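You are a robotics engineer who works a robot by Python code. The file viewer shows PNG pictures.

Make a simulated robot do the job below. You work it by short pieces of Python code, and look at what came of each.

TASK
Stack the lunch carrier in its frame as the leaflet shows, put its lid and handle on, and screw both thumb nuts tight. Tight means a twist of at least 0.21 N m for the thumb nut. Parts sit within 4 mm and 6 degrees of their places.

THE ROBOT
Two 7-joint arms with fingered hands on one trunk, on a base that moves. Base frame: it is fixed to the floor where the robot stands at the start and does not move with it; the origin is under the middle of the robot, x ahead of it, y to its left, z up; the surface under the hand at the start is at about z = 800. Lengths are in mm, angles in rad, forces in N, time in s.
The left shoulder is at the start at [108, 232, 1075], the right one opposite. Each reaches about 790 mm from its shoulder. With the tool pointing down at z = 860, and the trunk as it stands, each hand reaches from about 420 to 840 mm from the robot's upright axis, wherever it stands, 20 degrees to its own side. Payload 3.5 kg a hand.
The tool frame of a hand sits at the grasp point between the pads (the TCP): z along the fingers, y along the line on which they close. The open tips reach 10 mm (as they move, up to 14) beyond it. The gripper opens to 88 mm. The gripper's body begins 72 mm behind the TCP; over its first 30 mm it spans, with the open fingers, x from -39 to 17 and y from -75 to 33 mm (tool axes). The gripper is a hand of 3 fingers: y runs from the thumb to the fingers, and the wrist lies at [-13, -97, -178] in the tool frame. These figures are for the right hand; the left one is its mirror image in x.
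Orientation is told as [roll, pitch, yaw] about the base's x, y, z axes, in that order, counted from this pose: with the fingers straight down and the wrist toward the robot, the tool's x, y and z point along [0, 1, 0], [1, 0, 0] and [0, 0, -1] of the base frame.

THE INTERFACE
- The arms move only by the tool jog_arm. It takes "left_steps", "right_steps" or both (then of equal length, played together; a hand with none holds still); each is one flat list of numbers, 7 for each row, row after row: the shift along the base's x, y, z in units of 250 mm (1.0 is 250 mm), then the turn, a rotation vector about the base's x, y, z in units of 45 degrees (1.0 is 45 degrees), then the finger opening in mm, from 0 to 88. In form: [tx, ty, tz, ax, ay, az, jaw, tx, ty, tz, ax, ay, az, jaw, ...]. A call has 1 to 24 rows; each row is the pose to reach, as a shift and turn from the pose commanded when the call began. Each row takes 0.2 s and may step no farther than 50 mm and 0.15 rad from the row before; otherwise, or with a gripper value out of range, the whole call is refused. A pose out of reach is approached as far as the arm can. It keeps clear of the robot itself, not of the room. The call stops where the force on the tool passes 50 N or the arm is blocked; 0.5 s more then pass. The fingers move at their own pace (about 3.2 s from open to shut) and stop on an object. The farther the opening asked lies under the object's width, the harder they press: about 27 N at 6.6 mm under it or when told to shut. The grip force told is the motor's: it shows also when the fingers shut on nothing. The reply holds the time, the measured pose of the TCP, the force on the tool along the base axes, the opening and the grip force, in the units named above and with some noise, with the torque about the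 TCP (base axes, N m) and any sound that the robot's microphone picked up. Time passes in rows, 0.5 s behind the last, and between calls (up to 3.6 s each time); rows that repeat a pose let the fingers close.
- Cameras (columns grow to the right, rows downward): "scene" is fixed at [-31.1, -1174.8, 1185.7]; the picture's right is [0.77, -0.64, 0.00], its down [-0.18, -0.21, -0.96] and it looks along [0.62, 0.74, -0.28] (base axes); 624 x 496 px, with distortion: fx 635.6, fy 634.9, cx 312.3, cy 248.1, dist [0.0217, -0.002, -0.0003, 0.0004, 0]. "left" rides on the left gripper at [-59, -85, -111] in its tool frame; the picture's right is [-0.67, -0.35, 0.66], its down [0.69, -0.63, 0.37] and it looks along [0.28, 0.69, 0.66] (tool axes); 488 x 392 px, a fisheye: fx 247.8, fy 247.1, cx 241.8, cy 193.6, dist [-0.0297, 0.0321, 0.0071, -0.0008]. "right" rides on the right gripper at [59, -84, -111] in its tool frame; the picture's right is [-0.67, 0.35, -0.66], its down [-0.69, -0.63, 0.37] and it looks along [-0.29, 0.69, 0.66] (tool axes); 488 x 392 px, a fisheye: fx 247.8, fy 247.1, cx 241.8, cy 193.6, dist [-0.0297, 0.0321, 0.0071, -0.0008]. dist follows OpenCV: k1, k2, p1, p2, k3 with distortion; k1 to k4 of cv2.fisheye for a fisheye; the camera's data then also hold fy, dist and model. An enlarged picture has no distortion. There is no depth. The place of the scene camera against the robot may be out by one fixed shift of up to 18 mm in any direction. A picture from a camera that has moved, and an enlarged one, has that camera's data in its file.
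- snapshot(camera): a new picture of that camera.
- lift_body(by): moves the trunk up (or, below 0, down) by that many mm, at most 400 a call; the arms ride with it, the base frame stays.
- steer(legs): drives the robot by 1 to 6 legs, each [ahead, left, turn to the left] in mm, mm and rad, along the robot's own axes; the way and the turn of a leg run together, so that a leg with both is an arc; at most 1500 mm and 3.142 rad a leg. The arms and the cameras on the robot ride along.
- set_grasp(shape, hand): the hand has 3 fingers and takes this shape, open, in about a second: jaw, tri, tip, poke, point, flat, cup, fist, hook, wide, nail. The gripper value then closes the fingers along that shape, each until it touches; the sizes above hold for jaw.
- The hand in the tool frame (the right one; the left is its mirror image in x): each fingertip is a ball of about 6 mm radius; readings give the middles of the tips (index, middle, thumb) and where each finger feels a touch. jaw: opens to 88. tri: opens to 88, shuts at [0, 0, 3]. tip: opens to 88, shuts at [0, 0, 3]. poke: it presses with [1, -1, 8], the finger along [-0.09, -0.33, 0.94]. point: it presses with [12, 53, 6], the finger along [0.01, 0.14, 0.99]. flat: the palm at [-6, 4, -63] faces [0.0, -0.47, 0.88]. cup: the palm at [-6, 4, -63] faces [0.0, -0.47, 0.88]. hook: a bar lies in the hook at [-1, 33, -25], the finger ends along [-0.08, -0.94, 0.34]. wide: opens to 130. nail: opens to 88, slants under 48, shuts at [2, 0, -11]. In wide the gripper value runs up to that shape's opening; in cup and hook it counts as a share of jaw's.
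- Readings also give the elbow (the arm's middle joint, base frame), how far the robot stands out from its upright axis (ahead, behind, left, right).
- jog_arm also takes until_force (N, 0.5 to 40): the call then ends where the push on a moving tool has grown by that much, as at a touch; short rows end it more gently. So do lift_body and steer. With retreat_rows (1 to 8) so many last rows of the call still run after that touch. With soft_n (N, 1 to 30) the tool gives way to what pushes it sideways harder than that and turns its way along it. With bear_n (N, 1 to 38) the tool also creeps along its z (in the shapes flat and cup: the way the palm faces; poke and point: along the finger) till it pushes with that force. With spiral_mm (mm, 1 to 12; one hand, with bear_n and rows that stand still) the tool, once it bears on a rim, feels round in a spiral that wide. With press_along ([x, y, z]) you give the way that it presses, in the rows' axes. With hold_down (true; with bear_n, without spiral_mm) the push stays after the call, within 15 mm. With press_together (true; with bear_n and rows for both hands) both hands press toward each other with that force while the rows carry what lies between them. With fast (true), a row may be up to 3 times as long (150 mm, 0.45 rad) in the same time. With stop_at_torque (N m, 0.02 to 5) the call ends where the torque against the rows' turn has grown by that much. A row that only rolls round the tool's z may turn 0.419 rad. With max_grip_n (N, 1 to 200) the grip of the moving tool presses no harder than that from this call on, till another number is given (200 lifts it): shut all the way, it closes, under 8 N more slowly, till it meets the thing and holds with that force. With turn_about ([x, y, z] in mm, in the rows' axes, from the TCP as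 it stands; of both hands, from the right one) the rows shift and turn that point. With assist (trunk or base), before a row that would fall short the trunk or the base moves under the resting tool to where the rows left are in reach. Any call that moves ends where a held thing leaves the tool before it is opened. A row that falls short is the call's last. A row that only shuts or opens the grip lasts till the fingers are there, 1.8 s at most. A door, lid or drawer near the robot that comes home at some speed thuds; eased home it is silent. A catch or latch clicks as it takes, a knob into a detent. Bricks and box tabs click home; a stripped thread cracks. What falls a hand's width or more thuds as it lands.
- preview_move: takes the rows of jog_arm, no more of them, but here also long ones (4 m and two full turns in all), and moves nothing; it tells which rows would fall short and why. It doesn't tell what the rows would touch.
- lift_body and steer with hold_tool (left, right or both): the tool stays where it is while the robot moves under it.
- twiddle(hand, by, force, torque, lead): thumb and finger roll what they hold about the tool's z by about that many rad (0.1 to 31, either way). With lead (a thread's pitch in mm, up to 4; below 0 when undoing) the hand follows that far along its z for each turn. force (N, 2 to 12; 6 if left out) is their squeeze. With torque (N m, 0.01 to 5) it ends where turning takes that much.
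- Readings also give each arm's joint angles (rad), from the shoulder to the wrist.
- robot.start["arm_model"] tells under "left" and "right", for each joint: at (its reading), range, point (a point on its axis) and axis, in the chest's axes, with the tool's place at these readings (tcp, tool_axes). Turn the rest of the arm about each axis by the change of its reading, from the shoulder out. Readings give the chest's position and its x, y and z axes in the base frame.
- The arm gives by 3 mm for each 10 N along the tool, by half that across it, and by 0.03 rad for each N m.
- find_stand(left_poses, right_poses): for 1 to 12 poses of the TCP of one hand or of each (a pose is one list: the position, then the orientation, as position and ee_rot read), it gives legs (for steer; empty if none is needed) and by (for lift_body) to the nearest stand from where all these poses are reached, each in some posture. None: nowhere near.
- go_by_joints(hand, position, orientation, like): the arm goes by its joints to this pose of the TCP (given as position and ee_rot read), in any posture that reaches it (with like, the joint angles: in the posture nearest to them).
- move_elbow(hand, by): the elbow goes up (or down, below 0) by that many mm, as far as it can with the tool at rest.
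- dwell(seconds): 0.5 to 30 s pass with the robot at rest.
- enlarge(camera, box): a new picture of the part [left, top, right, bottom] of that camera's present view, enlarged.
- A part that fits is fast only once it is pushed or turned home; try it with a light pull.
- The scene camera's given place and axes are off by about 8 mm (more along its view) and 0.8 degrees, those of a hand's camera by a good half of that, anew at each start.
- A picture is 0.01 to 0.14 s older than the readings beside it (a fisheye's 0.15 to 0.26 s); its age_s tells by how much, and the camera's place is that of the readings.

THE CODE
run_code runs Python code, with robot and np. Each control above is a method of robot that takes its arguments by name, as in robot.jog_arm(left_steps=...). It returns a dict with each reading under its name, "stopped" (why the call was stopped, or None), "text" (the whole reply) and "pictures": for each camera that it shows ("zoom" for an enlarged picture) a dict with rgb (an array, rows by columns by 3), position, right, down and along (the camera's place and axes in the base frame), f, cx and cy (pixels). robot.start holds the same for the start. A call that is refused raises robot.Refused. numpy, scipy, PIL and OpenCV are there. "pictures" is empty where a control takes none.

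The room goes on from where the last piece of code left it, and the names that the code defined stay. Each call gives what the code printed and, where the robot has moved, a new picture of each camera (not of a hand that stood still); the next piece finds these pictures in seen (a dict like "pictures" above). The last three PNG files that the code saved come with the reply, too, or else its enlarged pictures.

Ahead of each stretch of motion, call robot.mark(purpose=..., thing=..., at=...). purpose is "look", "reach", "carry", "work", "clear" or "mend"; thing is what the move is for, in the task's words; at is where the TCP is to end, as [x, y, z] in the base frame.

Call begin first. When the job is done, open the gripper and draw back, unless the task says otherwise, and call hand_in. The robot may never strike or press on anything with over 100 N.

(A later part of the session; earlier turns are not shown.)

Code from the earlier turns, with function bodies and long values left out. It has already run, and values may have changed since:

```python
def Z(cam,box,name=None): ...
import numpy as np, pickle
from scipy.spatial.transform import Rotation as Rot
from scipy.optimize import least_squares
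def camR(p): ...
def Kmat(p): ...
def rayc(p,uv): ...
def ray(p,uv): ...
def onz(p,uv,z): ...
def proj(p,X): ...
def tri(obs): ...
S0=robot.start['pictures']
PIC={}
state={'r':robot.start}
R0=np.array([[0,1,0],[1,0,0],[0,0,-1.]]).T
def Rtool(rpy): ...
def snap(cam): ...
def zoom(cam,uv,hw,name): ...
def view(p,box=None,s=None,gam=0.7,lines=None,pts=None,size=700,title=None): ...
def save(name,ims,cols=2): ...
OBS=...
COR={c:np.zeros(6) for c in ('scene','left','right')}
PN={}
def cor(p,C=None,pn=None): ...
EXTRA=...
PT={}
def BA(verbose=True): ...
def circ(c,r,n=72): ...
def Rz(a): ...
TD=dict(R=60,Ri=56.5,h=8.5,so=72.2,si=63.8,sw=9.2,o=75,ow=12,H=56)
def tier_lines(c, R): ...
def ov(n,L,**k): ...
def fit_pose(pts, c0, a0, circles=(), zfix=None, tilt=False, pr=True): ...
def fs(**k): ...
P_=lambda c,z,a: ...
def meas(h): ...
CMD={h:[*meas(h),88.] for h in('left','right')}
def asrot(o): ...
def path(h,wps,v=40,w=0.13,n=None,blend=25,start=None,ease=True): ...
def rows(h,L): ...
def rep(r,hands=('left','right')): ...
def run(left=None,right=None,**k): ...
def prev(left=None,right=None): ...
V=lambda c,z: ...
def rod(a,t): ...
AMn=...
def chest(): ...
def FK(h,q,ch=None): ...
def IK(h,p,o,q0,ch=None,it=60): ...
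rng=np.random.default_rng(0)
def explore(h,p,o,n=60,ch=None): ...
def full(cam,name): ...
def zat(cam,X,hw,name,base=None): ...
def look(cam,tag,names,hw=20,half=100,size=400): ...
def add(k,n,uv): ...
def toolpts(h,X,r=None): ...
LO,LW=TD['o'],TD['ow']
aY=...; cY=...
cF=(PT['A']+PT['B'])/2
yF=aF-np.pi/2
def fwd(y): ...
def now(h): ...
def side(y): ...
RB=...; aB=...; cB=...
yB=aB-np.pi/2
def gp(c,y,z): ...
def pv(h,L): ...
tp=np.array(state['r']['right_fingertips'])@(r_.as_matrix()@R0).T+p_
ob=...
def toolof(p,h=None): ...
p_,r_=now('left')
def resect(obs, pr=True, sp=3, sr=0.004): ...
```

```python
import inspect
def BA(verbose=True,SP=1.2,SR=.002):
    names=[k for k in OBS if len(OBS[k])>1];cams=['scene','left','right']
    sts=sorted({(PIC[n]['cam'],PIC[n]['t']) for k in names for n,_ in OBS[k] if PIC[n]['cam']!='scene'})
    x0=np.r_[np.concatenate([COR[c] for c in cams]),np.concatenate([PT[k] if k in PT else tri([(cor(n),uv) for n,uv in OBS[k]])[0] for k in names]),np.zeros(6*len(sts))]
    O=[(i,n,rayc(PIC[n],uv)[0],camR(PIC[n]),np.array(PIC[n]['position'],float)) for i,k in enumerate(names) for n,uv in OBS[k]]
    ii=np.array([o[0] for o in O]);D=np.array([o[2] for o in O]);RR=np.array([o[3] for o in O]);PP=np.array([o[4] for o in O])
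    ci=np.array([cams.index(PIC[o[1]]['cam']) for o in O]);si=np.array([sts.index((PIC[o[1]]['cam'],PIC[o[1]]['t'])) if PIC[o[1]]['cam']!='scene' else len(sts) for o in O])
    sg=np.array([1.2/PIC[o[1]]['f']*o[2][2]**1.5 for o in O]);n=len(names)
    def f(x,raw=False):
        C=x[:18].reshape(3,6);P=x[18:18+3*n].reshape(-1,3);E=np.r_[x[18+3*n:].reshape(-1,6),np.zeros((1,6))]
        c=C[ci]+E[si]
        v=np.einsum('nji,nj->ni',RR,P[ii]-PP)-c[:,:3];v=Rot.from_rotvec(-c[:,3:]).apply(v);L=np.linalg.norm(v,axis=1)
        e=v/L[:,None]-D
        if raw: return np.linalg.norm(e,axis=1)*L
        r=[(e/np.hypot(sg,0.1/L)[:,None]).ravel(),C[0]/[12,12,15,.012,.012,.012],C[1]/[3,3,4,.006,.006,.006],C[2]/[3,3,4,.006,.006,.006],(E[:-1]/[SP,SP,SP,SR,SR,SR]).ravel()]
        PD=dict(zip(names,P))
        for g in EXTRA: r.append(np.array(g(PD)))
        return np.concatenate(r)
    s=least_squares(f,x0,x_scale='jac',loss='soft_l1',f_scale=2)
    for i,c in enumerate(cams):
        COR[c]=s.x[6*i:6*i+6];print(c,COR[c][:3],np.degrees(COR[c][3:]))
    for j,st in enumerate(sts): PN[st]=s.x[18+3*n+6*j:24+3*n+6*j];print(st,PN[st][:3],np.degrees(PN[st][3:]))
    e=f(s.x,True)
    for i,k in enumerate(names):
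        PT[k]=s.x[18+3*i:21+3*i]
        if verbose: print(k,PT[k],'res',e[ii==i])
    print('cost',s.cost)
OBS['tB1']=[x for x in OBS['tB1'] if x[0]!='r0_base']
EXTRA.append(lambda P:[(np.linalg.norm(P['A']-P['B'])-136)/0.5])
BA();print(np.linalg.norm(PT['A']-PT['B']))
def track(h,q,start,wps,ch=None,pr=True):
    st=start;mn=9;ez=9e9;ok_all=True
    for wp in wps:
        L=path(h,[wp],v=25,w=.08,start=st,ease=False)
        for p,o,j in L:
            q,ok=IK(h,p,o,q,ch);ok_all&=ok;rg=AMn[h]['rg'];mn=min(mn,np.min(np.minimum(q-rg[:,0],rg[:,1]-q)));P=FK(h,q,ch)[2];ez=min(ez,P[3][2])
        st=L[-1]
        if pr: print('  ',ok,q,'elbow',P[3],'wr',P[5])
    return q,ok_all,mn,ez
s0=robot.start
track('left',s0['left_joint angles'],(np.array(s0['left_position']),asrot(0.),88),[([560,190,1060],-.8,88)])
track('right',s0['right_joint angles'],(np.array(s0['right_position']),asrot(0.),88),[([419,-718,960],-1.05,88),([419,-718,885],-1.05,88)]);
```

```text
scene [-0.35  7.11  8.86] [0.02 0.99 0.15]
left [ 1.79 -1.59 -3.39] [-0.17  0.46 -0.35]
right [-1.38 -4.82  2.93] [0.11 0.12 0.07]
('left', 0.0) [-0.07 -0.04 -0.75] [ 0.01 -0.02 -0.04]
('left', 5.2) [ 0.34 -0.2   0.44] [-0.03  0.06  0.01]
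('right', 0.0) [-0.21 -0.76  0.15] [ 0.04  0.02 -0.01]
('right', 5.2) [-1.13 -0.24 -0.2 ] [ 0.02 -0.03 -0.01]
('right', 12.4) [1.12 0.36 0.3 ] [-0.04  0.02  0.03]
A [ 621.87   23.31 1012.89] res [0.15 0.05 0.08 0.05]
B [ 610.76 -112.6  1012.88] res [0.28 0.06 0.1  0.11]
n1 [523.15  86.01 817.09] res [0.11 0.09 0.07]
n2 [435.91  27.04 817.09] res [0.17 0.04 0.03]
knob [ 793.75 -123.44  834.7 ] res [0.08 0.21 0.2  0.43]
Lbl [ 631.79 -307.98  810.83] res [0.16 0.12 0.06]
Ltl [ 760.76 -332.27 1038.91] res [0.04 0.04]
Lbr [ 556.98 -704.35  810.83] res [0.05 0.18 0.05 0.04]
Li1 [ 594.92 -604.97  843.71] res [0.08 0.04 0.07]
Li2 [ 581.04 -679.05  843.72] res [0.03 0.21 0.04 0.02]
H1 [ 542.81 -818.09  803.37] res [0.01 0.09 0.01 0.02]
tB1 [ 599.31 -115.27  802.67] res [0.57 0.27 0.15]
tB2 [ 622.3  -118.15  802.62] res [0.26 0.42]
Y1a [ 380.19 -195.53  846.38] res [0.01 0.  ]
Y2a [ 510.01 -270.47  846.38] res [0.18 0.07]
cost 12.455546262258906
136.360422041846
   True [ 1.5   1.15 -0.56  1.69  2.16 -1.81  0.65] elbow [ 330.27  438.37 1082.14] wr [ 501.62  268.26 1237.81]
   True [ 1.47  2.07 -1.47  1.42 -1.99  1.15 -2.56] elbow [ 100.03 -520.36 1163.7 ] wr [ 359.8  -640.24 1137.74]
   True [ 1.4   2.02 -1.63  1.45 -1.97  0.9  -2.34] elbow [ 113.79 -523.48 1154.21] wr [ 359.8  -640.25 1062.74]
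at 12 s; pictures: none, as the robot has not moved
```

```python
zl=PT['Y1a'][2]
cB,RB,aB=fit_pose(ob,cB,aB,circles=[('s4',TD['R'],TD['h'],[(27,220),(250,120)])])
cP,RP,aP=fit_pose([('s_P',(-LO,-LW,0),(31,226)),('s_P',(LO,-LW,0),(595,188)),('r0_P',(-LO,-LW,0),(133,371))],[460,-510,zl],-.4,zfix=zl)
cY,RY,aY=fit_pose([('r0_Y1',(-LO,LW,0),(201,190)),('r0_Y1',(-LO,-LW,0),(235,305)),('r0_Y2',(LO,LW,0),(274,169)),('r0_Y2',(LO,-LW,0),(317,283))],cY,aY,zfix=zl)
cF=(PT['A']+PT['B'])/2;d=PT['A']-PT['B'];aF=np.arctan2(d[1],d[0])
yB=aB-np.pi/2;yF=aF-np.pi/2;yY=aY+np.pi/2;yP=aP+np.pi/2
def seq(c,y,off,zend,PIT):
    a,b=y+off,yF+off
    return [(gp(c,a,930),[0,PIT,a],30),(gp(c,a,845),[0,PIT,a],30),(gp(c,a,950),[0,PIT,a],30),(gp(cF,b,1050),[0,PIT,b],30),(gp(cF,b,zend),[0,PIT,b],30),(gp(cF,b,zend+60),[0,PIT,b],30)]
q0=np.array(state['r']['right_joint angles']);rg=AMn['right']['rg']
np.seterr(all='ignore')
PIT=-.33
for dz in(0,100):
  ch=(chest()[0]+[0,0,dz],chest()[1])
  st=(gp(cB,yB,960),asrot([0,PIT,yB]),30);S=[]
  for _ in range(60):
    q,ok=IK('right',st[0],st[1],rng.uniform(rg[:,0],rg[:,1]),ch)
    if ok and not any(np.abs(q-s).max()<.35 for s in S): S.append(q)
  for q in sorted(S,key=lambda q:q[5]):
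    out=[];qq=q;s1=st
    for c,y,ze in((cB,yB,848),(cY,yY,900),(cP,yP,955)):
        w_=seq(c,y,0,ze,PIT);qq,ok,mn,ez=track('right',qq,s1,w_,ch,False);s1=(w_[-1][0],asrot(w_[-1][1]),30);out.append('%d %.2f %d'%(ok,mn,ez))
        if not ok:break
    print(dz,q,FK('right',q,ch)[2][3],out)
```

```text
fit [ 418.   -703.48  847.55] yaw,tilts [27.85  0.   -0.  ] rms 0.41 max 0.90
fit [ 466.33 -505.9   846.42] yaw,tilts [-30.   0.   0.] rms 0.26 max 0.45
fit [ 451.14 -222.4   846.39] yaw,tilts [-29.99  -0.    -0.  ] rms 0.05 max 0.10
0 [ 0.52  0.71  0.94  2.02  0.78 -2.22  1.01] [ 192.95 -439.53  848.96] ['1 0.00 804', '1 0.11 782', '1 0.00 949']
0 [ 0.97  0.44  1.19  2.03  0.29 -2.04  0.36] [ 309.24 -350.89  868.62] ['1 0.00 794', '1 0.00 773', '1 0.00 912']
0 [ 1.4   0.33  1.48  2.04 -0.12 -1.7  -0.23] [ 383.68 -287.29  954.72] ['1 0.00 794', '1 0.00 773', '1 0.00 912']
0 [ 2.68  2.5  -2.26  2.01  1.08 -1.65  1.63] [  30.03 -518.09 1032.07] ['1 0.00 1009', '0 0.00 1115']
0 [-1.11  1.55  1.23  1.95  1.17 -1.4   1.87] [  24.5  -529.43 1130.04] ['0 0.00 1129']
0 [ 1.89  0.38  1.83  2.04 -0.44 -1.24 -0.84] [ 408.35 -255.87 1096.14] ['0 0.00 1014']
0 [ 1.52  2.3  -1.57  2.04  1.14 -1.2   1.92] [  34.47 -506.33 1176.26] ['1 0.04 1035', '0 0.00 1071']
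0 [ 2.22  0.51  2.04  2.03 -0.53 -0.91 -1.29] [ 382.63 -266.2  1195.78] ['0 0.00 1105']
0 [ 0.71  2.39 -1.04  2.03  1.11 -0.9   2.12] [  72.55 -468.99 1248.39] ['1 0.08 926', '0 0.00 949']
0 [ 0.28  2.55 -0.85  2.01  0.99 -0.65  2.34] [ 119.1  -427.15 1287.54] ['0 0.00 1154']
0 [ 2.78  0.9   2.29  2.01 -0.04 -0.48 -2.57] [ 261.97 -343.88 1314.05] ['0 0.00 1133']
0 [2.78 0.9  2.29 2.01 2.86 0.48 0.34] [ 262.55 -343.65 1313.75] ['0 0.00 1133']
0 [ 0.43  2.48 -0.9   2.01 -2.48  0.74 -1.29] [  99.38 -444.5  1274.56] ['0 0.00 1156']
0 [2.17 0.48 2.   2.03 2.11 0.96 1.42] [ 389.19 -262.65 1180.35] ['0 0.00 1080']
0 [ 2.25  2.37 -2.05  2.03 -2.86  1.46 -2.21] [  22.69 -520.49 1100.08] ['0 0.00 1108']
0 [-0.79  1.49  1.04  1.96 -2.86  1.53 -2.23] [  22.81 -535.64 1089.85] ['0 0.00 1095']
0 [1.35 0.34 1.45 2.04 1.99 1.75 1.9 ] [ 377.21 -293.31  942.07] ['1 0.00 793', '0 0.00 769']
0 [0.25 0.91 0.84 2.01 2.62 2.16 2.95] [ 123.21 -487.41  881.74] ['0 0.00 794']
0 [0.7  0.58 1.03 2.03 2.19 2.19 2.36] [ 243.55 -402.25  846.01] ['1 0.00 792', '0 0.00 769']
100 [ 0.55  0.36  1.07  2.01  0.39 -1.78  0.59] [ 202.13 -352.92  894.19] ['1 0.00 866', '1 0.12 860', '1 0.00 945']
100 [ 0.01  0.83  0.69  1.99  0.75 -1.76  1.34] [  60.21 -475.29  963.83] ['1 0.06 907', '1 0.00 954', '0 0.00 1074']
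100 [-0.32  1.2   0.58  1.97  0.87 -1.57  1.72] [  23.42 -526.17 1074.1 ] ['1 0.05 995', '1 0.00 1019', '0 0.00 1147']
100 [ 1.23  0.19  1.63  2.02 -0.01 -1.47 -0.3 ] [ 355.73 -261.6   993.69] ['1 0.00 870', '1 0.12 860', '1 0.00 945']
100 [ 2.7   2.56 -2.56  1.96  0.77 -1.42  1.73] [  23.17 -510.84 1108.28] ['1 0.00 1176', '0 0.00 889']
100 [ 1.57  0.26  1.92  2.02 -0.13 -1.26 -0.75] [ 398.57 -252.8  1086.97] ['0 0.00 1010']
100 [-1.05  1.64  0.84  1.93  0.87 -1.23  2.15] [  51.57 -533.85 1222.32] ['0 0.00 1205']
100 [ 2.11  2.24 -2.33  2.    0.79 -1.21  2.1 ] [  49.2  -525.16 1217.72] ['1 0.00 1176', '0 0.00 889']
100 [ 1.44  2.14 -1.81  2.02  0.79 -1.1   2.28] [  75.49 -519.07 1262.77] ['1 0.02 1109', '1 0.00 1152', '0 0.00 1147']
100 [ 1.82  0.4   2.12  2.01 -0.18 -1.08 -1.14] [ 408.44 -265.91 1169.1 ] ['0 0.00 1078']
100 [ 0.12  2.27 -0.76  1.99  0.74 -0.89  2.63] [ 138.96 -483.32 1323.74] ['0 0.00 1200']
100 [ 2.26  0.78  2.42  1.99 -0.04 -0.81 -2.02] [ 358.42 -336.49 1307.24] ['0 0.00 1155']
100 [ 2.44  0.99  2.51  1.98  0.13 -0.75 -2.47] [ 311.77 -378.79 1343.51] ['0 0.00 1155']
100 [2.28 0.81 2.44 1.99 2.7  0.8  0.65] [ 353.64 -341.18 1312.43] ['0 0.00 1159']
100 [2.   0.53 2.26 2.   2.47 0.96 1.18] [ 399.56 -287.44 1229.54] ['0 0.00 1126']
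100 [1.27 0.19 1.67 2.02 2.29 1.45 1.96] [ 361.9  -259.27 1003.01] ['0 0.00 886']
100 [0.72 0.27 1.2  2.02 2.36 1.73 2.45] [ 246.34 -322.07  904.45] ['0 0.00 878']
100 [-0.05  0.9   0.66  1.98  2.86  1.73 -2.78] [  48.96 -487.83  982.61] ['1 0.02 925', '0 0.00 916']
at 12 s; pictures: none, as the robot has not moved
```

```python
def track2(h,q,start,wps,ch=None,pr=False):
    st=start;mn=(9,0,0);ez=9e9;sv=9;rg=AMn[h]['rg']
    for iw,wp in enumerate(wps):
        L=path(h,[wp],v=40,w=.13,start=st,ease=False)
        for p,o,j in L:
            q,ok=IK(h,p,o,q,ch,it=25)
            if not ok: return q,'fail@%d'%iw,-1
            m=np.minimum(q-rg[:,0],rg[:,1]-q);mn=min(mn,(m.min(),m.argmin()+1,iw));x,R,P,A=FK(h,q,ch);ez=min(ez,P[3][2])
            sv=min(sv,np.linalg.svd(np.r_[np.cross(A,x-P).T/300,A.T])[1][-1])
        st=L[-1]
        if pr: print('  ',q,'elbow',P[3],'wr',P[5])
    return q,'m%.2f(j%d@%d) ez%d sv%.2f'%(*mn,ez,sv),mn[0]
for dz in(0,80,160):
  ch=(chest()[0]+[0,0,dz],chest()[1])
  for qs in([0.01,.83,.69,1.99,.75,-1.76,1.34],[0.1,1.3,.1,2,1.1,-1.6,1.5],[.5,1.6,-.4,2,1.2,-1.5,1.6],[1,1.8,-1,2,1.1,-1.3,1.8]):
    for off in(-.4,0,.4):
        a=yB+off;st=(gp(cB,a,960),asrot([0,PIT,a]),30)
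        q,ok=IK('right',st[0],st[1],qs,ch)
        if not ok: continue
        out=[];qq=q;s1=st
        for c,y,ze,of in((cB,yB,848,off),(cY,yY,900,.2),(cP,yP,955,0)):
            w_=seq(c,y,of,ze,PIT);qq,tx,m=track2('right',qq,s1,w_,ch);s1=(w_[-1][0],asrot(w_[-1][1]),30);out.append(tx)
            if m<0:break
        print(dz,off,q,out)
```

```text
0 -0.4 [ 0.52  0.88  0.61  1.88  0.81 -2.56  1.76] ['m0.00(j6@3) ez828 sv0.33', 'm0.12(j4@0) ez800 sv0.23', 'm0.00(j5@2) ez916 sv0.22']
0 0 [ 0.16  0.98  0.82  2.    1.04 -2.11  1.4 ] ['m0.00(j6@3) ez856 sv0.12', 'm0.16(j4@0) ez921 sv0.17', 'fail@0']
0 0.4 [-0.17  1.03  1.04  1.92  1.29 -1.59  0.87] ['fail@3']
0 -0.4 [ 0.01  1.52  0.43  1.84  1.41 -2.29  2.34] ['m0.00(j7@3) ez996 sv0.10', 'fail@0']
0 0 [-0.36  1.32  0.85  1.98  1.17 -1.77  1.68] ['fail@3']
0 0.4 [-0.48  1.17  1.06  1.91  1.29 -1.31  0.96] ['fail@3']
0 -0.4 [ 0.26  2.25 -0.46  1.86  1.54 -1.46  2.43] ['fail@3']
0 0 [ 0.41  2.49 -0.9   2.01  1.04 -0.73  2.25] ['fail@3']
0 0.4 [ 0.8   2.48 -1.32  1.95  0.51 -0.22  2.02] ['fail@3']
0 -0.4 [ 1.    2.06 -1.    1.9   1.49 -1.75  2.42] ['m0.00(j7@3) ez1121 sv0.14', 'fail@0']
0 0 [ 0.88  2.35 -1.13  2.03  1.12 -0.97  2.06] ['m0.07(j4@3) ez935 sv0.15', 'm0.00(j5@2) ez963 sv0.06', 'fail@0']
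0 0.4 [ 0.93  2.46 -1.38  1.95  0.74 -0.27  1.75] ['m0.08(j2@3) ez922 sv0.11', 'm0.04(j5@2) ez962 sv0.06', 'fail@0']
80 -0.4 [ 0.36  0.79  0.55  1.87  0.62 -2.29  1.73] ['m0.00(j6@3) ez881 sv0.37', 'm0.17(j4@0) ez901 sv0.14', 'fail@0']
80 0 [ 0.03  0.86  0.72  2.    0.81 -1.83  1.35] ['m0.00(j6@3) ez891 sv0.15', 'm0.00(j5@2) ez943 sv0.10', 'fail@0']
80 0.4 [-0.27  0.93  0.89  1.92  1.09 -1.29  0.82] ['m0.06(j4@3) ez937 sv0.23', 'm0.03(j5@2) ez984 sv0.13', 'fail@0']
80 -0.4 [ 0.06  1.32  0.28  1.85  1.15 -2.21  2.31] ['fail@3']
80 0 [-0.36  1.25  0.64  1.98  0.93 -1.59  1.73] ['m0.04(j4@3) ez986 sv0.14', 'm0.00(j5@2) ez1017 sv0.04', 'fail@0']
80 0.4 [-0.54  1.12  0.84  1.91  1.05 -1.04  1.  ] ['fail@3']
80 -0.4 [ 0.16  1.97 -0.37  1.86  1.35 -1.63  2.57] ['fail@3']
80 0 [ 0.22  2.31 -0.82  2.01  0.78 -0.86  2.57] ['fail@3']
80 0.4 [ 0.82  2.3  -1.47  1.95  0.01 -0.41  2.54] ['m0.04(j4@3) ez979 sv0.17', 'm0.00(j5@2) ez1025 sv0.09', 'fail@0']
80 -0.4 [ 0.9   1.95 -1.08  1.9   1.32 -1.67  2.56] ['fail@3']
80 0 [ 0.76  2.2  -1.2   2.03  0.85 -1.    2.36] ['m0.03(j4@3) ez1012 sv0.19', 'm0.00(j3@0) ez1048 sv0.05', 'fail@3']
80 0.4 [ 1.06  2.3  -1.62  1.95  0.18 -0.4   2.29] ['m0.02(j4@3) ez1027 sv0.17', 'm0.00(j3@0) ez1079 sv0.06', 'fail@3']
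160 -0.4 [ 0.25  0.71  0.47  1.79  0.43 -2.03  1.74] ['m0.27(j2@3) ez937 sv0.42', 'm0.22(j4@3) ez966 sv0.10', 'm0.18(j4@3) ez1115 sv0.03']
160 0 [-0.03  0.76  0.6   1.92  0.57 -1.56  1.33] ['m0.11(j4@3) ez943 sv0.30', 'm0.06(j3@2) ez974 sv0.09', 'm0.18(j4@3) ez1120 sv0.03']
160 0.4 [-0.29  0.85  0.71  1.85  0.88 -1.03  0.79] ['m0.10(j4@3) ez968 sv0.28', 'm0.18(j5@2) ez996 sv0.09', 'm0.17(j4@3) ez1095 sv0.03']
160 -0.4 [ 0.09  1.16  0.15  1.78  0.87 -2.05  2.25] ['m0.00(j6@3) ez954 sv0.23', 'm0.22(j4@3) ez1007 sv0.13', 'm0.01(j3@3) ez1097 sv0.01']
160 0 [-0.29  1.15  0.41  1.91  0.69 -1.44  1.77] ['m0.11(j4@3) ez1009 sv0.23', 'm0.22(j4@3) ez1038 sv0.13', 'm0.18(j4@3) ez1103 sv0.02']
160 0.4 [-0.49  1.08  0.61  1.83  0.78 -0.84  1.07] ['m0.10(j4@3) ez991 sv0.26', 'm0.00(j3@2) ez1028 sv0.09', 'm0.18(j4@3) ez1119 sv0.03']
160 -0.4 [ 0.21  1.66 -0.4   1.79  1.13 -1.76  2.59] ['fail@3']
160 0 [-0.06  2.05 -0.58  1.92  0.66 -1.02  2.66] ['m0.10(j4@3) ez1035 sv0.16', 'm0.22(j4@3) ez1067 sv0.13', 'fail@0']
160 0.4 [ 0.45  2.11 -1.28  1.87 -0.23 -0.62  2.94] ['m0.03(j7@1) ez1039 sv0.19', 'm0.22(j4@3) ez1087 sv0.11', 'm0.18(j4@3) ez1111 sv0.02']
160 -0.4 [ 0.81  1.79 -1.14  1.82  1.16 -1.62  2.68] ['fail@3']
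160 0 [ 0.68  2.   -1.25  1.95  0.65 -1.07  2.57] ['m0.08(j4@3) ez1070 sv0.22', 'm0.17(j3@3) ez1109 sv0.11', 'fail@0']
160 0.4 [ 0.87  2.1  -1.65  1.88 -0.19 -0.59  2.79] ['m0.00(j7@1) ez1049 sv0.19', 'm0.22(j4@3) ez1099 sv0.12', 'm0.18(j4@3) ez1107 sv0.02']
at 12 s; pictures: none, as the robot has not moved
```

```python
def seq(c,y,off,zend,PIT,prevb=None):
    a,b=y+off,yF+off;o=lambda t:[0,PIT,t]
    w=[]
    if prevb is not None:
        w+=[(gp([585,-90],prevb,1000),o(prevb+.15),30)]
        if c[1]<-400: w+=[(gp([560,-280],(a+prevb)/2,990),o((a+prevb)/2),30)]
    w+=[(gp(c,a,900),o(a),30),(gp(c,a,845),o(a),30),(gp(c,a,930),o(a),30)]
    if c[1]<-600: w+=[(gp([550,-480],.65*a+.35*b,1010),o(.65*a+.35*b),30),(gp([590,-230],.25*a+.75*b,1080),o(.25*a+.75*b),30)]
    elif c[1]<-400: w+=[(gp([560,-260],(a+b)/2,1060),o((a+b)/2),30)]
    else: w+=[(gp([510,-170],.7*a+.3*b,1060),o(.7*a+.3*b),30)]
    return w+[(gp(cF,b,1080),o(b),30),(gp(cF,b,zend),o(b),30),(gp(cF,b,zend+50),o(b),30)]
for dz in(60,120,180):
    ch=(chest()[0]+[0,0,dz],chest()[1]);print('dz',dz)
    for off in(-.3,0,.3):
        a=yB+off;st=(gp(cB,a,960),asrot([0,PIT,a]),30)
        q,ok=IK('right',st[0],st[1],[0.1,.83,.6,1.99,.7,-1.76,1.34],ch)
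        w_=seq(cB,yB,off,848,PIT);qq,tx,m=track2('right',q,st,w_,ch);print(' blue',off,q,tx,qq)
        if off==0: q1=qq;s1=(w_[-1][0],asrot(w_[-1][1]),30)
    for of in(-.6,-.3,0,.3,.6):
        w_=seq(cY,yY,of,900,PIT,yF);qq,tx,m=track2('right',q1,s1,w_,ch)
        w_=seq(cP,yP,of,955,PIT,yF);qq2,tx2,m=track2('right',q1,s1,w_,ch);print('   ',of,'Y',tx,qq,'P',tx2)
```

```text
dz 60
 blue -0.3 [ 0.33  0.8   0.62  1.93  0.68 -2.25  1.61] m0.00(j6@4) ez876 sv0.36 [ 0.92  0.02 -0.6   1.76  0.33 -2.31  1.82]
 blue 0 [ 0.08  0.87  0.76  2.01  0.85 -1.91  1.34] m0.00(j6@4) ez873 sv0.15 [ 0.86  0.22 -0.6   1.96  0.46 -2.07  1.54]
 blue 0.3 [-0.17  0.93  0.9   1.97  1.05 -1.5   0.98] m0.20(j4@4) ez909 sv0.25 [ 1.04  0.68 -0.83  2.06  0.74 -1.67  1.56]
    -0.6 Y fail@1 [ 0.54  0.17 -0.    2.51  1.02 -2.24  0.9 ] P m0.00(j7@6) ez857 sv0.18
    -0.3 Y fail@4 [ 0.57  1.11  0.13  2.51  1.59 -1.64  1.05] P m0.10(j6@8) ez871 sv0.17
    0 Y m0.10(j4@1) ez849 sv0.24 [ 1.36  0.63 -1.01  2.02  1.09 -2.21  2.2 ] P m0.17(j4@1) ez878 sv0.20
    0.3 Y m0.15(j4@1) ez867 sv0.24 [ 1.11  0.68 -0.74  2.1   0.92 -1.82  1.58] P fail@2
    0.6 Y m0.18(j4@1) ez873 sv0.25 [ 0.93  0.63 -0.45  2.06  1.03 -1.56  0.95] P fail@2
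dz 120
 blue -0.3 [ 0.23  0.74  0.55  1.89  0.55 -2.05  1.62] m0.08(j6@4) ez932 sv0.40 [ 0.89  0.12 -0.74  1.68  0.33 -2.19  1.95]
 blue 0 [ 0.    0.8   0.67  1.97  0.69 -1.7   1.32] m0.09(j6@4) ez941 sv0.25 [ 0.9   0.4  -0.84  1.88  0.47 -1.91  1.77]
 blue 0.3 [-0.23  0.87  0.77  1.93  0.89 -1.29  0.96] m0.17(j4@4) ez963 sv0.25 [ 0.88  0.6  -0.82  1.97  0.53 -1.51  1.44]
    -0.6 Y fail@3 [-0.11  1.17 -0.01  2.51  0.84 -0.88  0.78] P m0.00(j7@6) ez961 sv0.05
    -0.3 Y fail@4 [ 0.39  1.19 -0.01  2.51  1.29 -1.31  0.95] P fail@6
    0 Y m0.10(j4@5) ez961 sv0.08 [ 1.36  0.65 -1.21  1.97  0.94 -2.02  2.26] P fail@6
    0.3 Y m0.18(j4@1) ez961 sv0.17 [ 1.25  0.83 -1.12  2.06  0.76 -1.56  1.79] P fail@2
    0.6 Y m0.16(j5@3) ez961 sv0.22 [ 1.14  0.95 -0.99  2.03  0.79 -1.1   1.26] P fail@2
dz 180
 blue -0.3 [ 0.18  0.68  0.49  1.82  0.39 -1.85  1.62] m0.28(j2@5) ez971 sv0.44 [ 0.8   0.09 -0.76  1.56  0.13 -1.95  1.9 ]
 blue 0 [-0.04  0.73  0.57  1.9   0.52 -1.5   1.33] m0.22(j4@4) ez975 sv0.32 [ 0.76  0.31 -0.81  1.76  0.21 -1.68  1.63]
 blue 0.3 [-0.24  0.81  0.65  1.86  0.72 -1.1   0.95] m0.18(j4@4) ez989 sv0.27 [ 0.72  0.5  -0.77  1.85  0.32 -1.32  1.29]
    -0.6 Y fail@4 [ 0.13  0.45 -0.    2.51  0.87 -1.58  0.65] P fail@5
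    -0.3 Y m0.00(j4@4) ez987 sv0.18 [ 1.06  0.28 -0.97  1.68  0.66 -2.29  2.29] P fail@6
    0 Y m0.10(j4@5) ez987 sv0.05 [ 1.37  0.64 -1.4   1.88  0.8  -1.87  2.33] P m0.00(j5@4) ez987 sv0.05
    0.3 Y m0.23(j5@3) ez987 sv0.08 [ 1.14  0.78 -1.17  1.97  0.56 -1.44  1.78] P fail@2
    0.6 Y m0.12(j5@3) ez987 sv0.12 [ 1.11  0.92 -1.13  1.94  0.58 -0.95  1.33] P fail@2
at 12 s; pictures: none, as the robot has not moved
```

```python
OFF=0.15;a=yB+OFF
robot.mark(purpose='mend',thing='blue tier',at=gp(cB,a,845).tolist())
r=robot.lift_body(by=110);state['r']=r
for h in('left','right'): CMD[h]=[*meas(h),88.]
rep(r);print(r['chest position'],r['chest axes'],r['trunk travel left (down, up)'])
q0=np.array(r['right_joint angles'])
tgt=gp(cB,a,940)
q,ok=IK('right',tgt,[0,PIT,a],[-.1,.83,.7,1.95,.8,-1.5,1.15]);print(ok,q)
for s in np.linspace(0,1,11):
    x,R,P,A=FK('right',q0+(q-q0)*s);print(x,'elbow',P[3],'wr',P[5])
st=(tgt,asrot([0,PIT,a]),30)
print(track2('right',q,st,seq(cB,yB,OFF,848,PIT),pr=True))
```

```text
t 14.3 stopped: None
  left [558.6, 190.5, 1170.2] [-0.002, -0.006, -0.804] F [0.4, -0.2, 0.2] T [-0.05, -0.02, 0.0] gap 87.9 grip 0.0 elbow [292.9, 432.4, 1226.6] cmd [ 558.6  190.5 1170.2]
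  right [424.4, -710.0, 972.8] [0.0, -0.008, -1.05] F [-0.3, -0.1, -0.2] T [-0.02, -0.01, 0.03] gap 89.2 grip 0.2 elbow [108.6, -529.9, 1240.4] cmd [ 424.4 -710.   972.8]
[5.9, -1.7, 1177.4] [[0.9939, 0.0001, -0.1104], [0.0, 1.0, 0.0012], [0.1104, -0.0012, 0.9939]] [-254.0, 200.0]
True [-0.07  0.81  0.56  1.84  0.66 -1.47  1.13]
[ 420.92 -709.43  974.75] elbow [ 104.73 -531.95 1237.79] wr [ 360.52 -630.15 1151.42]
[ 508.5  -609.81  968.56] elbow [ 118.61 -533.31 1212.66] wr [ 387.12 -593.73 1130.28]
[ 569.64 -527.5  1000.18] elbow [ 127.61 -533.19 1185.34] wr [ 404.34 -560.22 1113.09]
[ 604.45 -483.83 1052.77] elbow [ 131.52 -531.57 1156.6 ] wr [ 413.26 -531.96 1100.43]
[ 615.81 -485.03 1102.34] elbow [ 130.3  -528.42 1127.21] wr [ 414.88 -510.8  1092.09]
[ 607.19 -521.17 1128.38] elbow [ 123.99 -523.64 1097.9 ] wr [ 409.92 -497.95 1087.26]
[ 581.88 -572.61 1121.88] elbow [ 112.75 -517.1  1069.39] wr [ 398.68 -493.83 1084.75]
[ 543.3  -619.67 1086.94] elbow [  96.87 -508.65 1042.37] wr [ 381.03 -498.02 1083.28]
[ 495.19 -650.05 1036.17] elbow [  76.72 -498.1  1017.46] wr [ 356.5  -509.23 1081.77]
[ 441.05 -660.96  983.74] elbow [  52.79 -485.24  995.3 ] wr [ 324.48 -525.43 1079.59]
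[ 383.35 -656.56  940.01] elbow [  25.68 -469.88  976.42] wr [ 284.49 -543.99 1076.75]
   [-0.09  0.76  0.51  1.79  0.55 -1.34  1.12] elbow [  19.53 -459.12  965.17] wr [ 284.5  -544.01 1036.74]
   [-0.09  0.7   0.44  1.68  0.41 -1.16  1.11] elbow [  16.43 -445.13  951.81] wr [ 284.5  -544.01  981.74]
   [-0.07  0.79  0.55  1.83  0.63 -1.43  1.12] elbow [  24.13 -466.79  973.03] wr [ 284.5  -544.01 1066.74]
   [ 0.37  0.73  0.2   2.07  0.8  -1.94  1.29] elbow [ 152.55 -437.16  968.92] wr [ 369.8  -376.17 1146.74]
   [ 0.8   0.43 -0.12  2.15  0.99 -2.38  1.44] elbow [ 270.21 -329.87  984.27] wr [ 383.56 -204.8  1216.74]
   [ 1.02  0.26 -0.43  1.89  0.86 -2.17  1.43] elbow [ 313.23 -254.34 1017.46] wr [ 410.08  -71.47 1216.74]
   [ 0.73  0.38 -0.82  1.67  0.31 -1.42  1.45] elbow [ 247.31 -306.09  953.23] wr [410.07 -71.47 984.74]
   [ 0.76  0.38 -0.75  1.77  0.43 -1.58  1.42] elbow [ 257.7  -303.83  961.8 ] wr [ 410.08  -71.47 1034.74]
(array([ 0.76,  0.38, -0.75,  1.77,  0.43, -1.58,  1.42]), 'm0.34(j4@4) ez951 sv0.26', np.float64(0.33747703042182264))
at 14 s; pictures: scene, right, left
```

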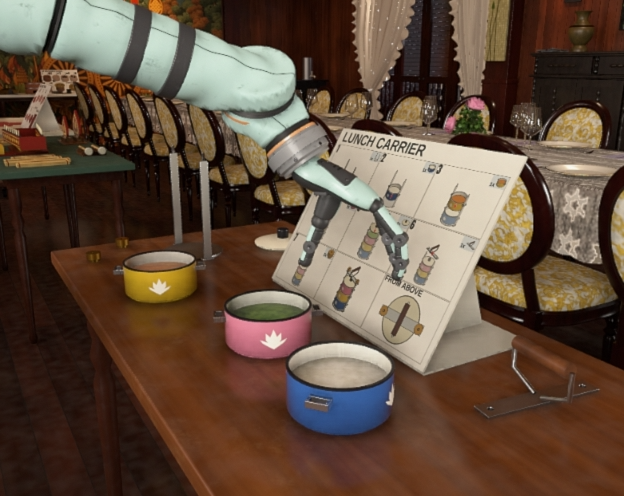

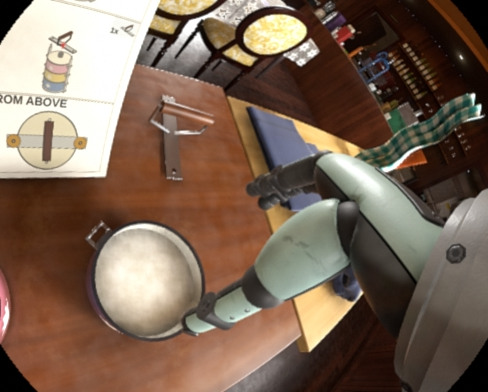

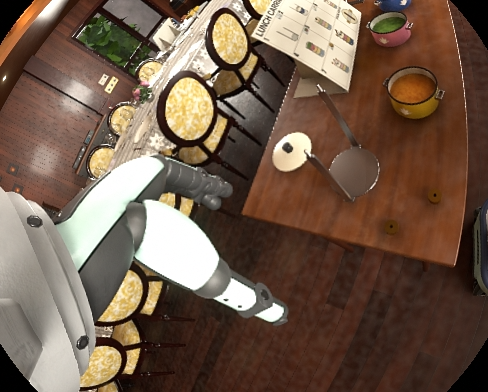

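```python
robot.mark(purpose='reach',thing='blue tier',at=gp(cB,a,845).tolist())
r=robot.set_grasp(shape='jaw',hand='right')
r=robot.go_by_joints(hand='right',position=tgt.tolist(),orientation=[0,PIT,float(a)],like=q.tolist())
CMD['right']=[tgt.copy(),asrot([0,PIT,a]),88.]
rep(r);print(r['right_joint angles'],r['right_fingertips'])
```

```text
t 19.0 stopped: None
  left [558.9, 190.2, 1172.2] [-0.001, -0.007, -0.804] F [-0.2, 0.2, -0.3] T [-0.01, -0.03, -0.03] gap 87.9 grip 0.1 elbow [290.5, 432.2, 1228.4] cmd [ 558.6  190.5 1170.2]
  right [383.8, -656.8, 940.9] [0.003, -0.324, -0.934] F [0.2, -0.2, 0.1] T [0.04, -0.03, 0.03] gap 79.0 grip 0.1 elbow [29.1, -466.1, 973.7] cmd [ 383.37 -656.58  940.  ]
[-0.063, 0.787, 0.59, 1.852, 0.668, -1.48, 1.103] [[5.1, 50.4, 2.0], [-9.9, 49.2, 3.1], [-0.1, -52.0, 0.6]]
at 19 s; pictures: scene, right
```

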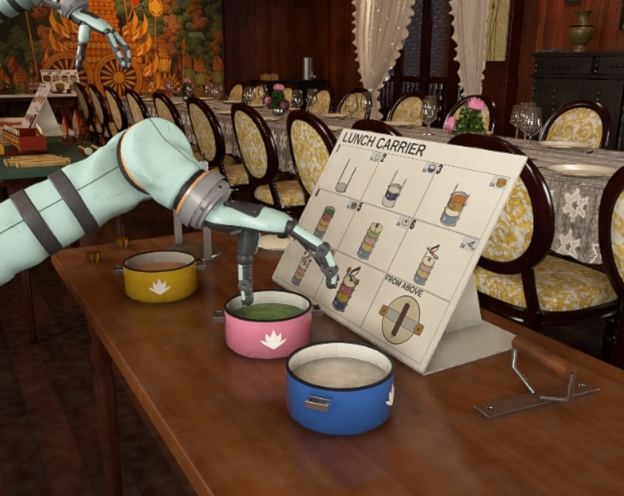

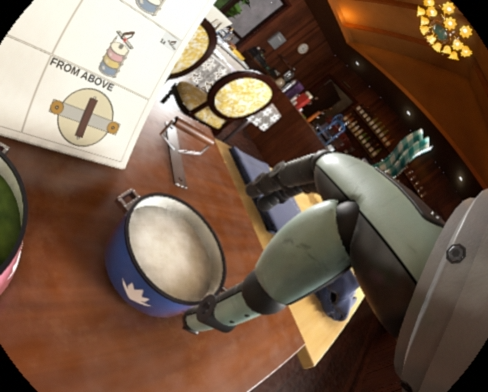

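```python
L=path('right',[(gp(cB,a,874),[0,PIT,a],22)],n=9);L=[(p,r_,22.) for p,r_,j in L]
r=run(right=L);print(r['right_fingertips'])
def tipsnow(h):
    p_,r_=now(h);return np.array(state['r'][h+'_fingertips'])@(r_.as_matrix()@R0).T+p_
print(now('right')[0])
zoom('scene',(295,335),45,'s6');save('a.png',view('s6',size=1200,pts=proj(cor('s6'),tipsnow('right'))))
```

```text
t 23.2 stopped: None
  right [383.2, -655.0, 874.9] [-0.002, -0.324, -0.93] F [-0.4, -0.4, 0.3] T [-0.02, 0.0, 0.0] gap 19.5 grip 0.0 elbow [19.4, -445.5, 955.3] cmd [ 383.37 -656.58  874.  ]
   right joints allow a turn about the tool's z of : [2.443, -0.873]
[[5.0, 16.2, 3.1], [-8.8, 16.4, 4.0], [0.0, -16.7, 3.2]]
[ 385.51 -657.6   873.27]
at 23 s; pictures: scene, right, a.png
```

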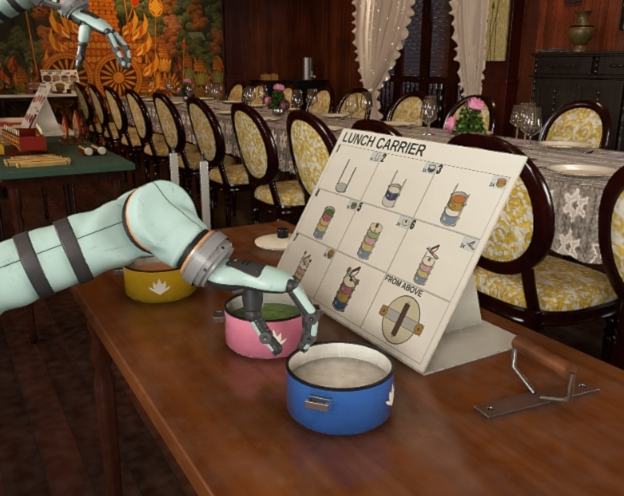

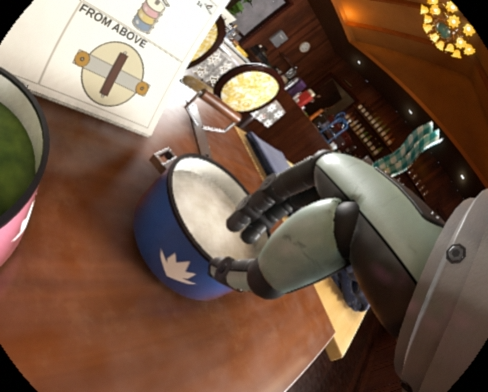

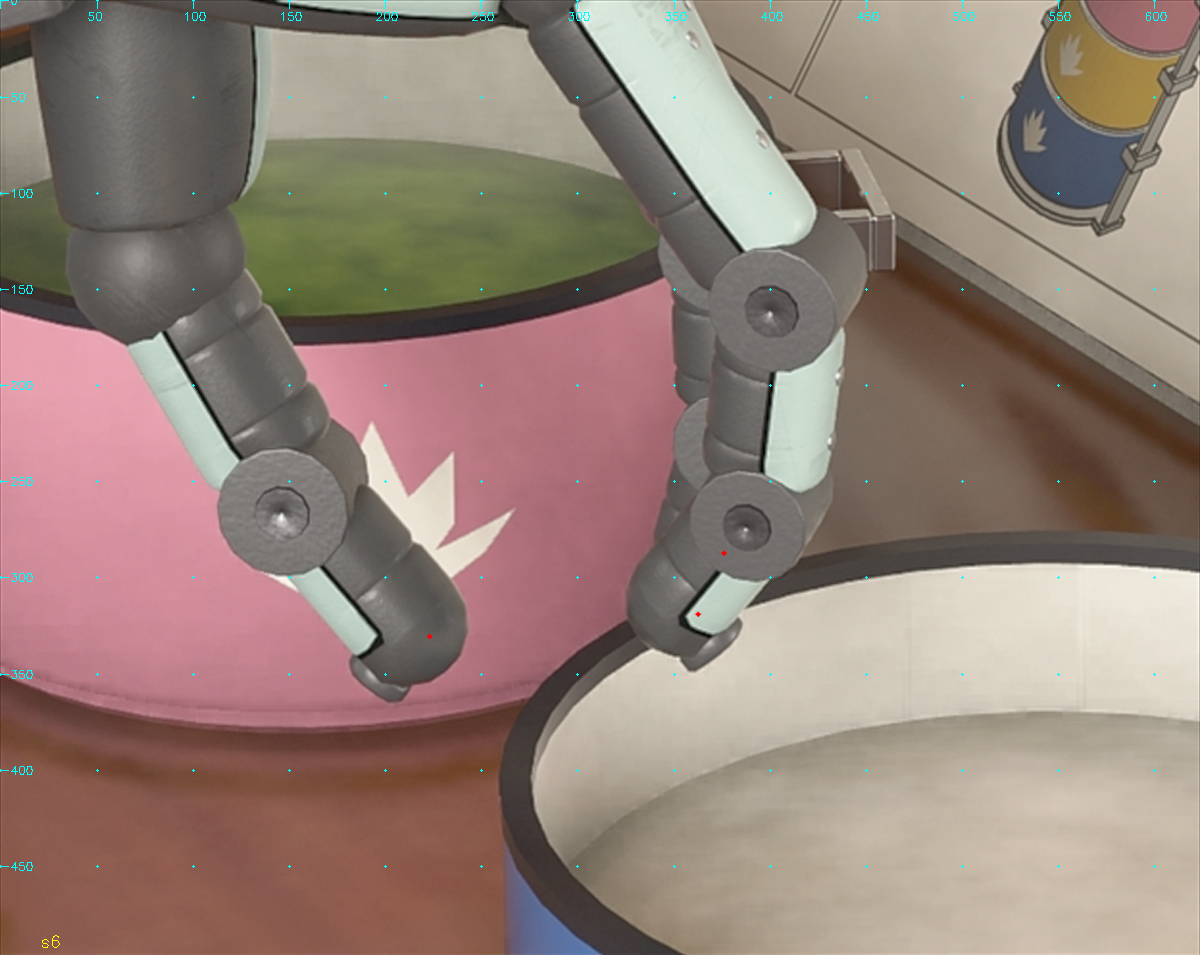

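```python
def gp(c,y,z): return V(c,z)-59.5*fwd(y)
L=path('right',[(gp(cB,a,845),None,22)],v=10)
r=run(right=L)
r=run(right=[(CMD['right'][0],CMD['right'][1],0.)]*2);print(r['right_fingertips'])
print(now('right')[0])
zoom('scene',(335,380),60,'s7');save('a.png',ov('s7',tier_lines(cB,aB),size=1200,pts=proj(cor('s7'),tipsnow('right'))))
```

```text
t 24.5 stopped: None
  right [382.3, -656.3, 845.7] [-0.002, -0.326, -0.93] F [-0.1, 0.1, 0.3] T [-0.01, 0.0, 0.03] gap 19.2 grip 0.0 elbow [19.0, -436.3, 947.7] cmd [ 382.66 -655.62  845.  ]
   right joints allow a turn about the tool's z of : [2.443, -0.873]
t 26.0 stopped: None
  right [383.1, -655.2, 846.4] [-0.003, -0.328, -0.934] F [0.3, 0.8, 1.6] T [-0.06, 0.04, 0.01] gap 0.2 grip 27.0 elbow [19.0, -436.3, 947.7] cmd [ 382.66 -655.62  845.  ]
   left_mean force : [-0.18, -0.09, -0.07]
   right_mean force : [0.13, -0.26, 1.78]
   right_touch : [[5.6, 3.3, 3.1], [-8.6, 2.5, 4.2], [0.3, -1.6, 3.5]]
   right joints allow a turn about the tool's z of : [2.443, -0.873]
[[4.9, 5.6, 2.7], [-8.6, 5.8, 2.3], [1.6, -5.2, 2.1]]
[ 383.59 -656.35  845.9 ]
at 26 s; pictures: scene, right, a.png
```

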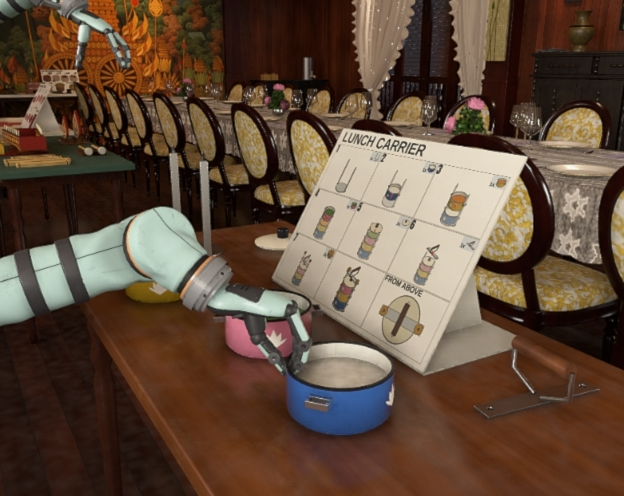

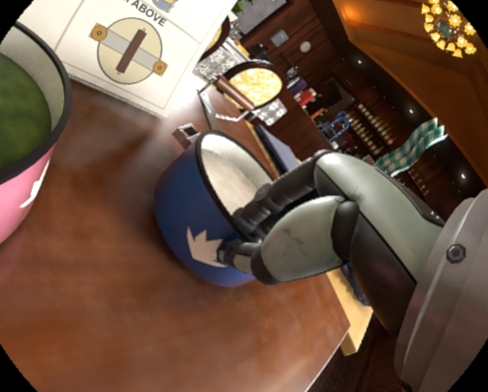

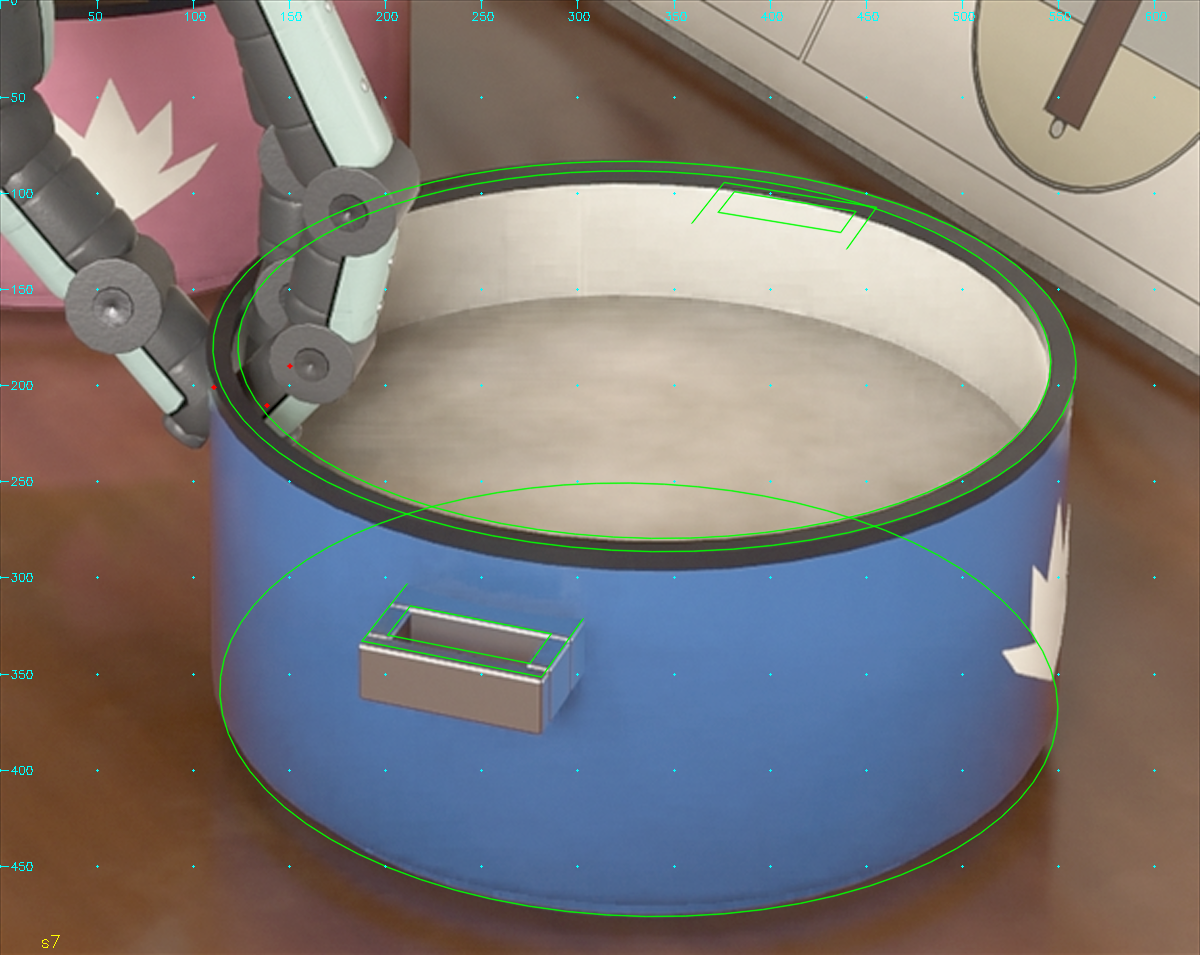

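```python
robot.mark(purpose='carry',thing='blue tier',at=gp(cF,yF+OFF,849).tolist())
r=run(right=path('right',[(CMD['right'][0]+[0,0,15],None,None)],v=6));print(r['right_fingertips'])
p_,r_=now('right');print(p_,r_.as_euler('xyz').tolist())
zoom('scene',(335,380),60,'s8');save('a.png',ov('s8',tier_lines(cB+[0,0,p_[2]-846.5],aB),size=1200))
```

```text
t 27.3 stopped: None
  right [382.0, -656.3, 859.7] [0.0, -0.328, -0.932] F [-0.8, -0.1, -3.8] T [0.12, 0.1, 0.01] gap 0.0 grip 27.5 elbow [15.7, -444.9, 954.1] cmd [ 382.66 -655.62  860.  ]
   right_touch : [[5.2, 3.2, 2.0], [-8.8, 2.8, 2.4], [0.7, -1.2, 3.2]]
   right joints allow a turn about the tool's z of : [2.443, -0.873]
[[4.9, 5.6, 2.7], [-8.6, 5.8, 2.3], [1.1, -4.0, 2.3]]
[ 384.81 -657.1   857.84] [-0.00425281520286086, -0.3264925025699492, -0.932939621788486]
at 27 s; pictures: scene, right, a.png
```

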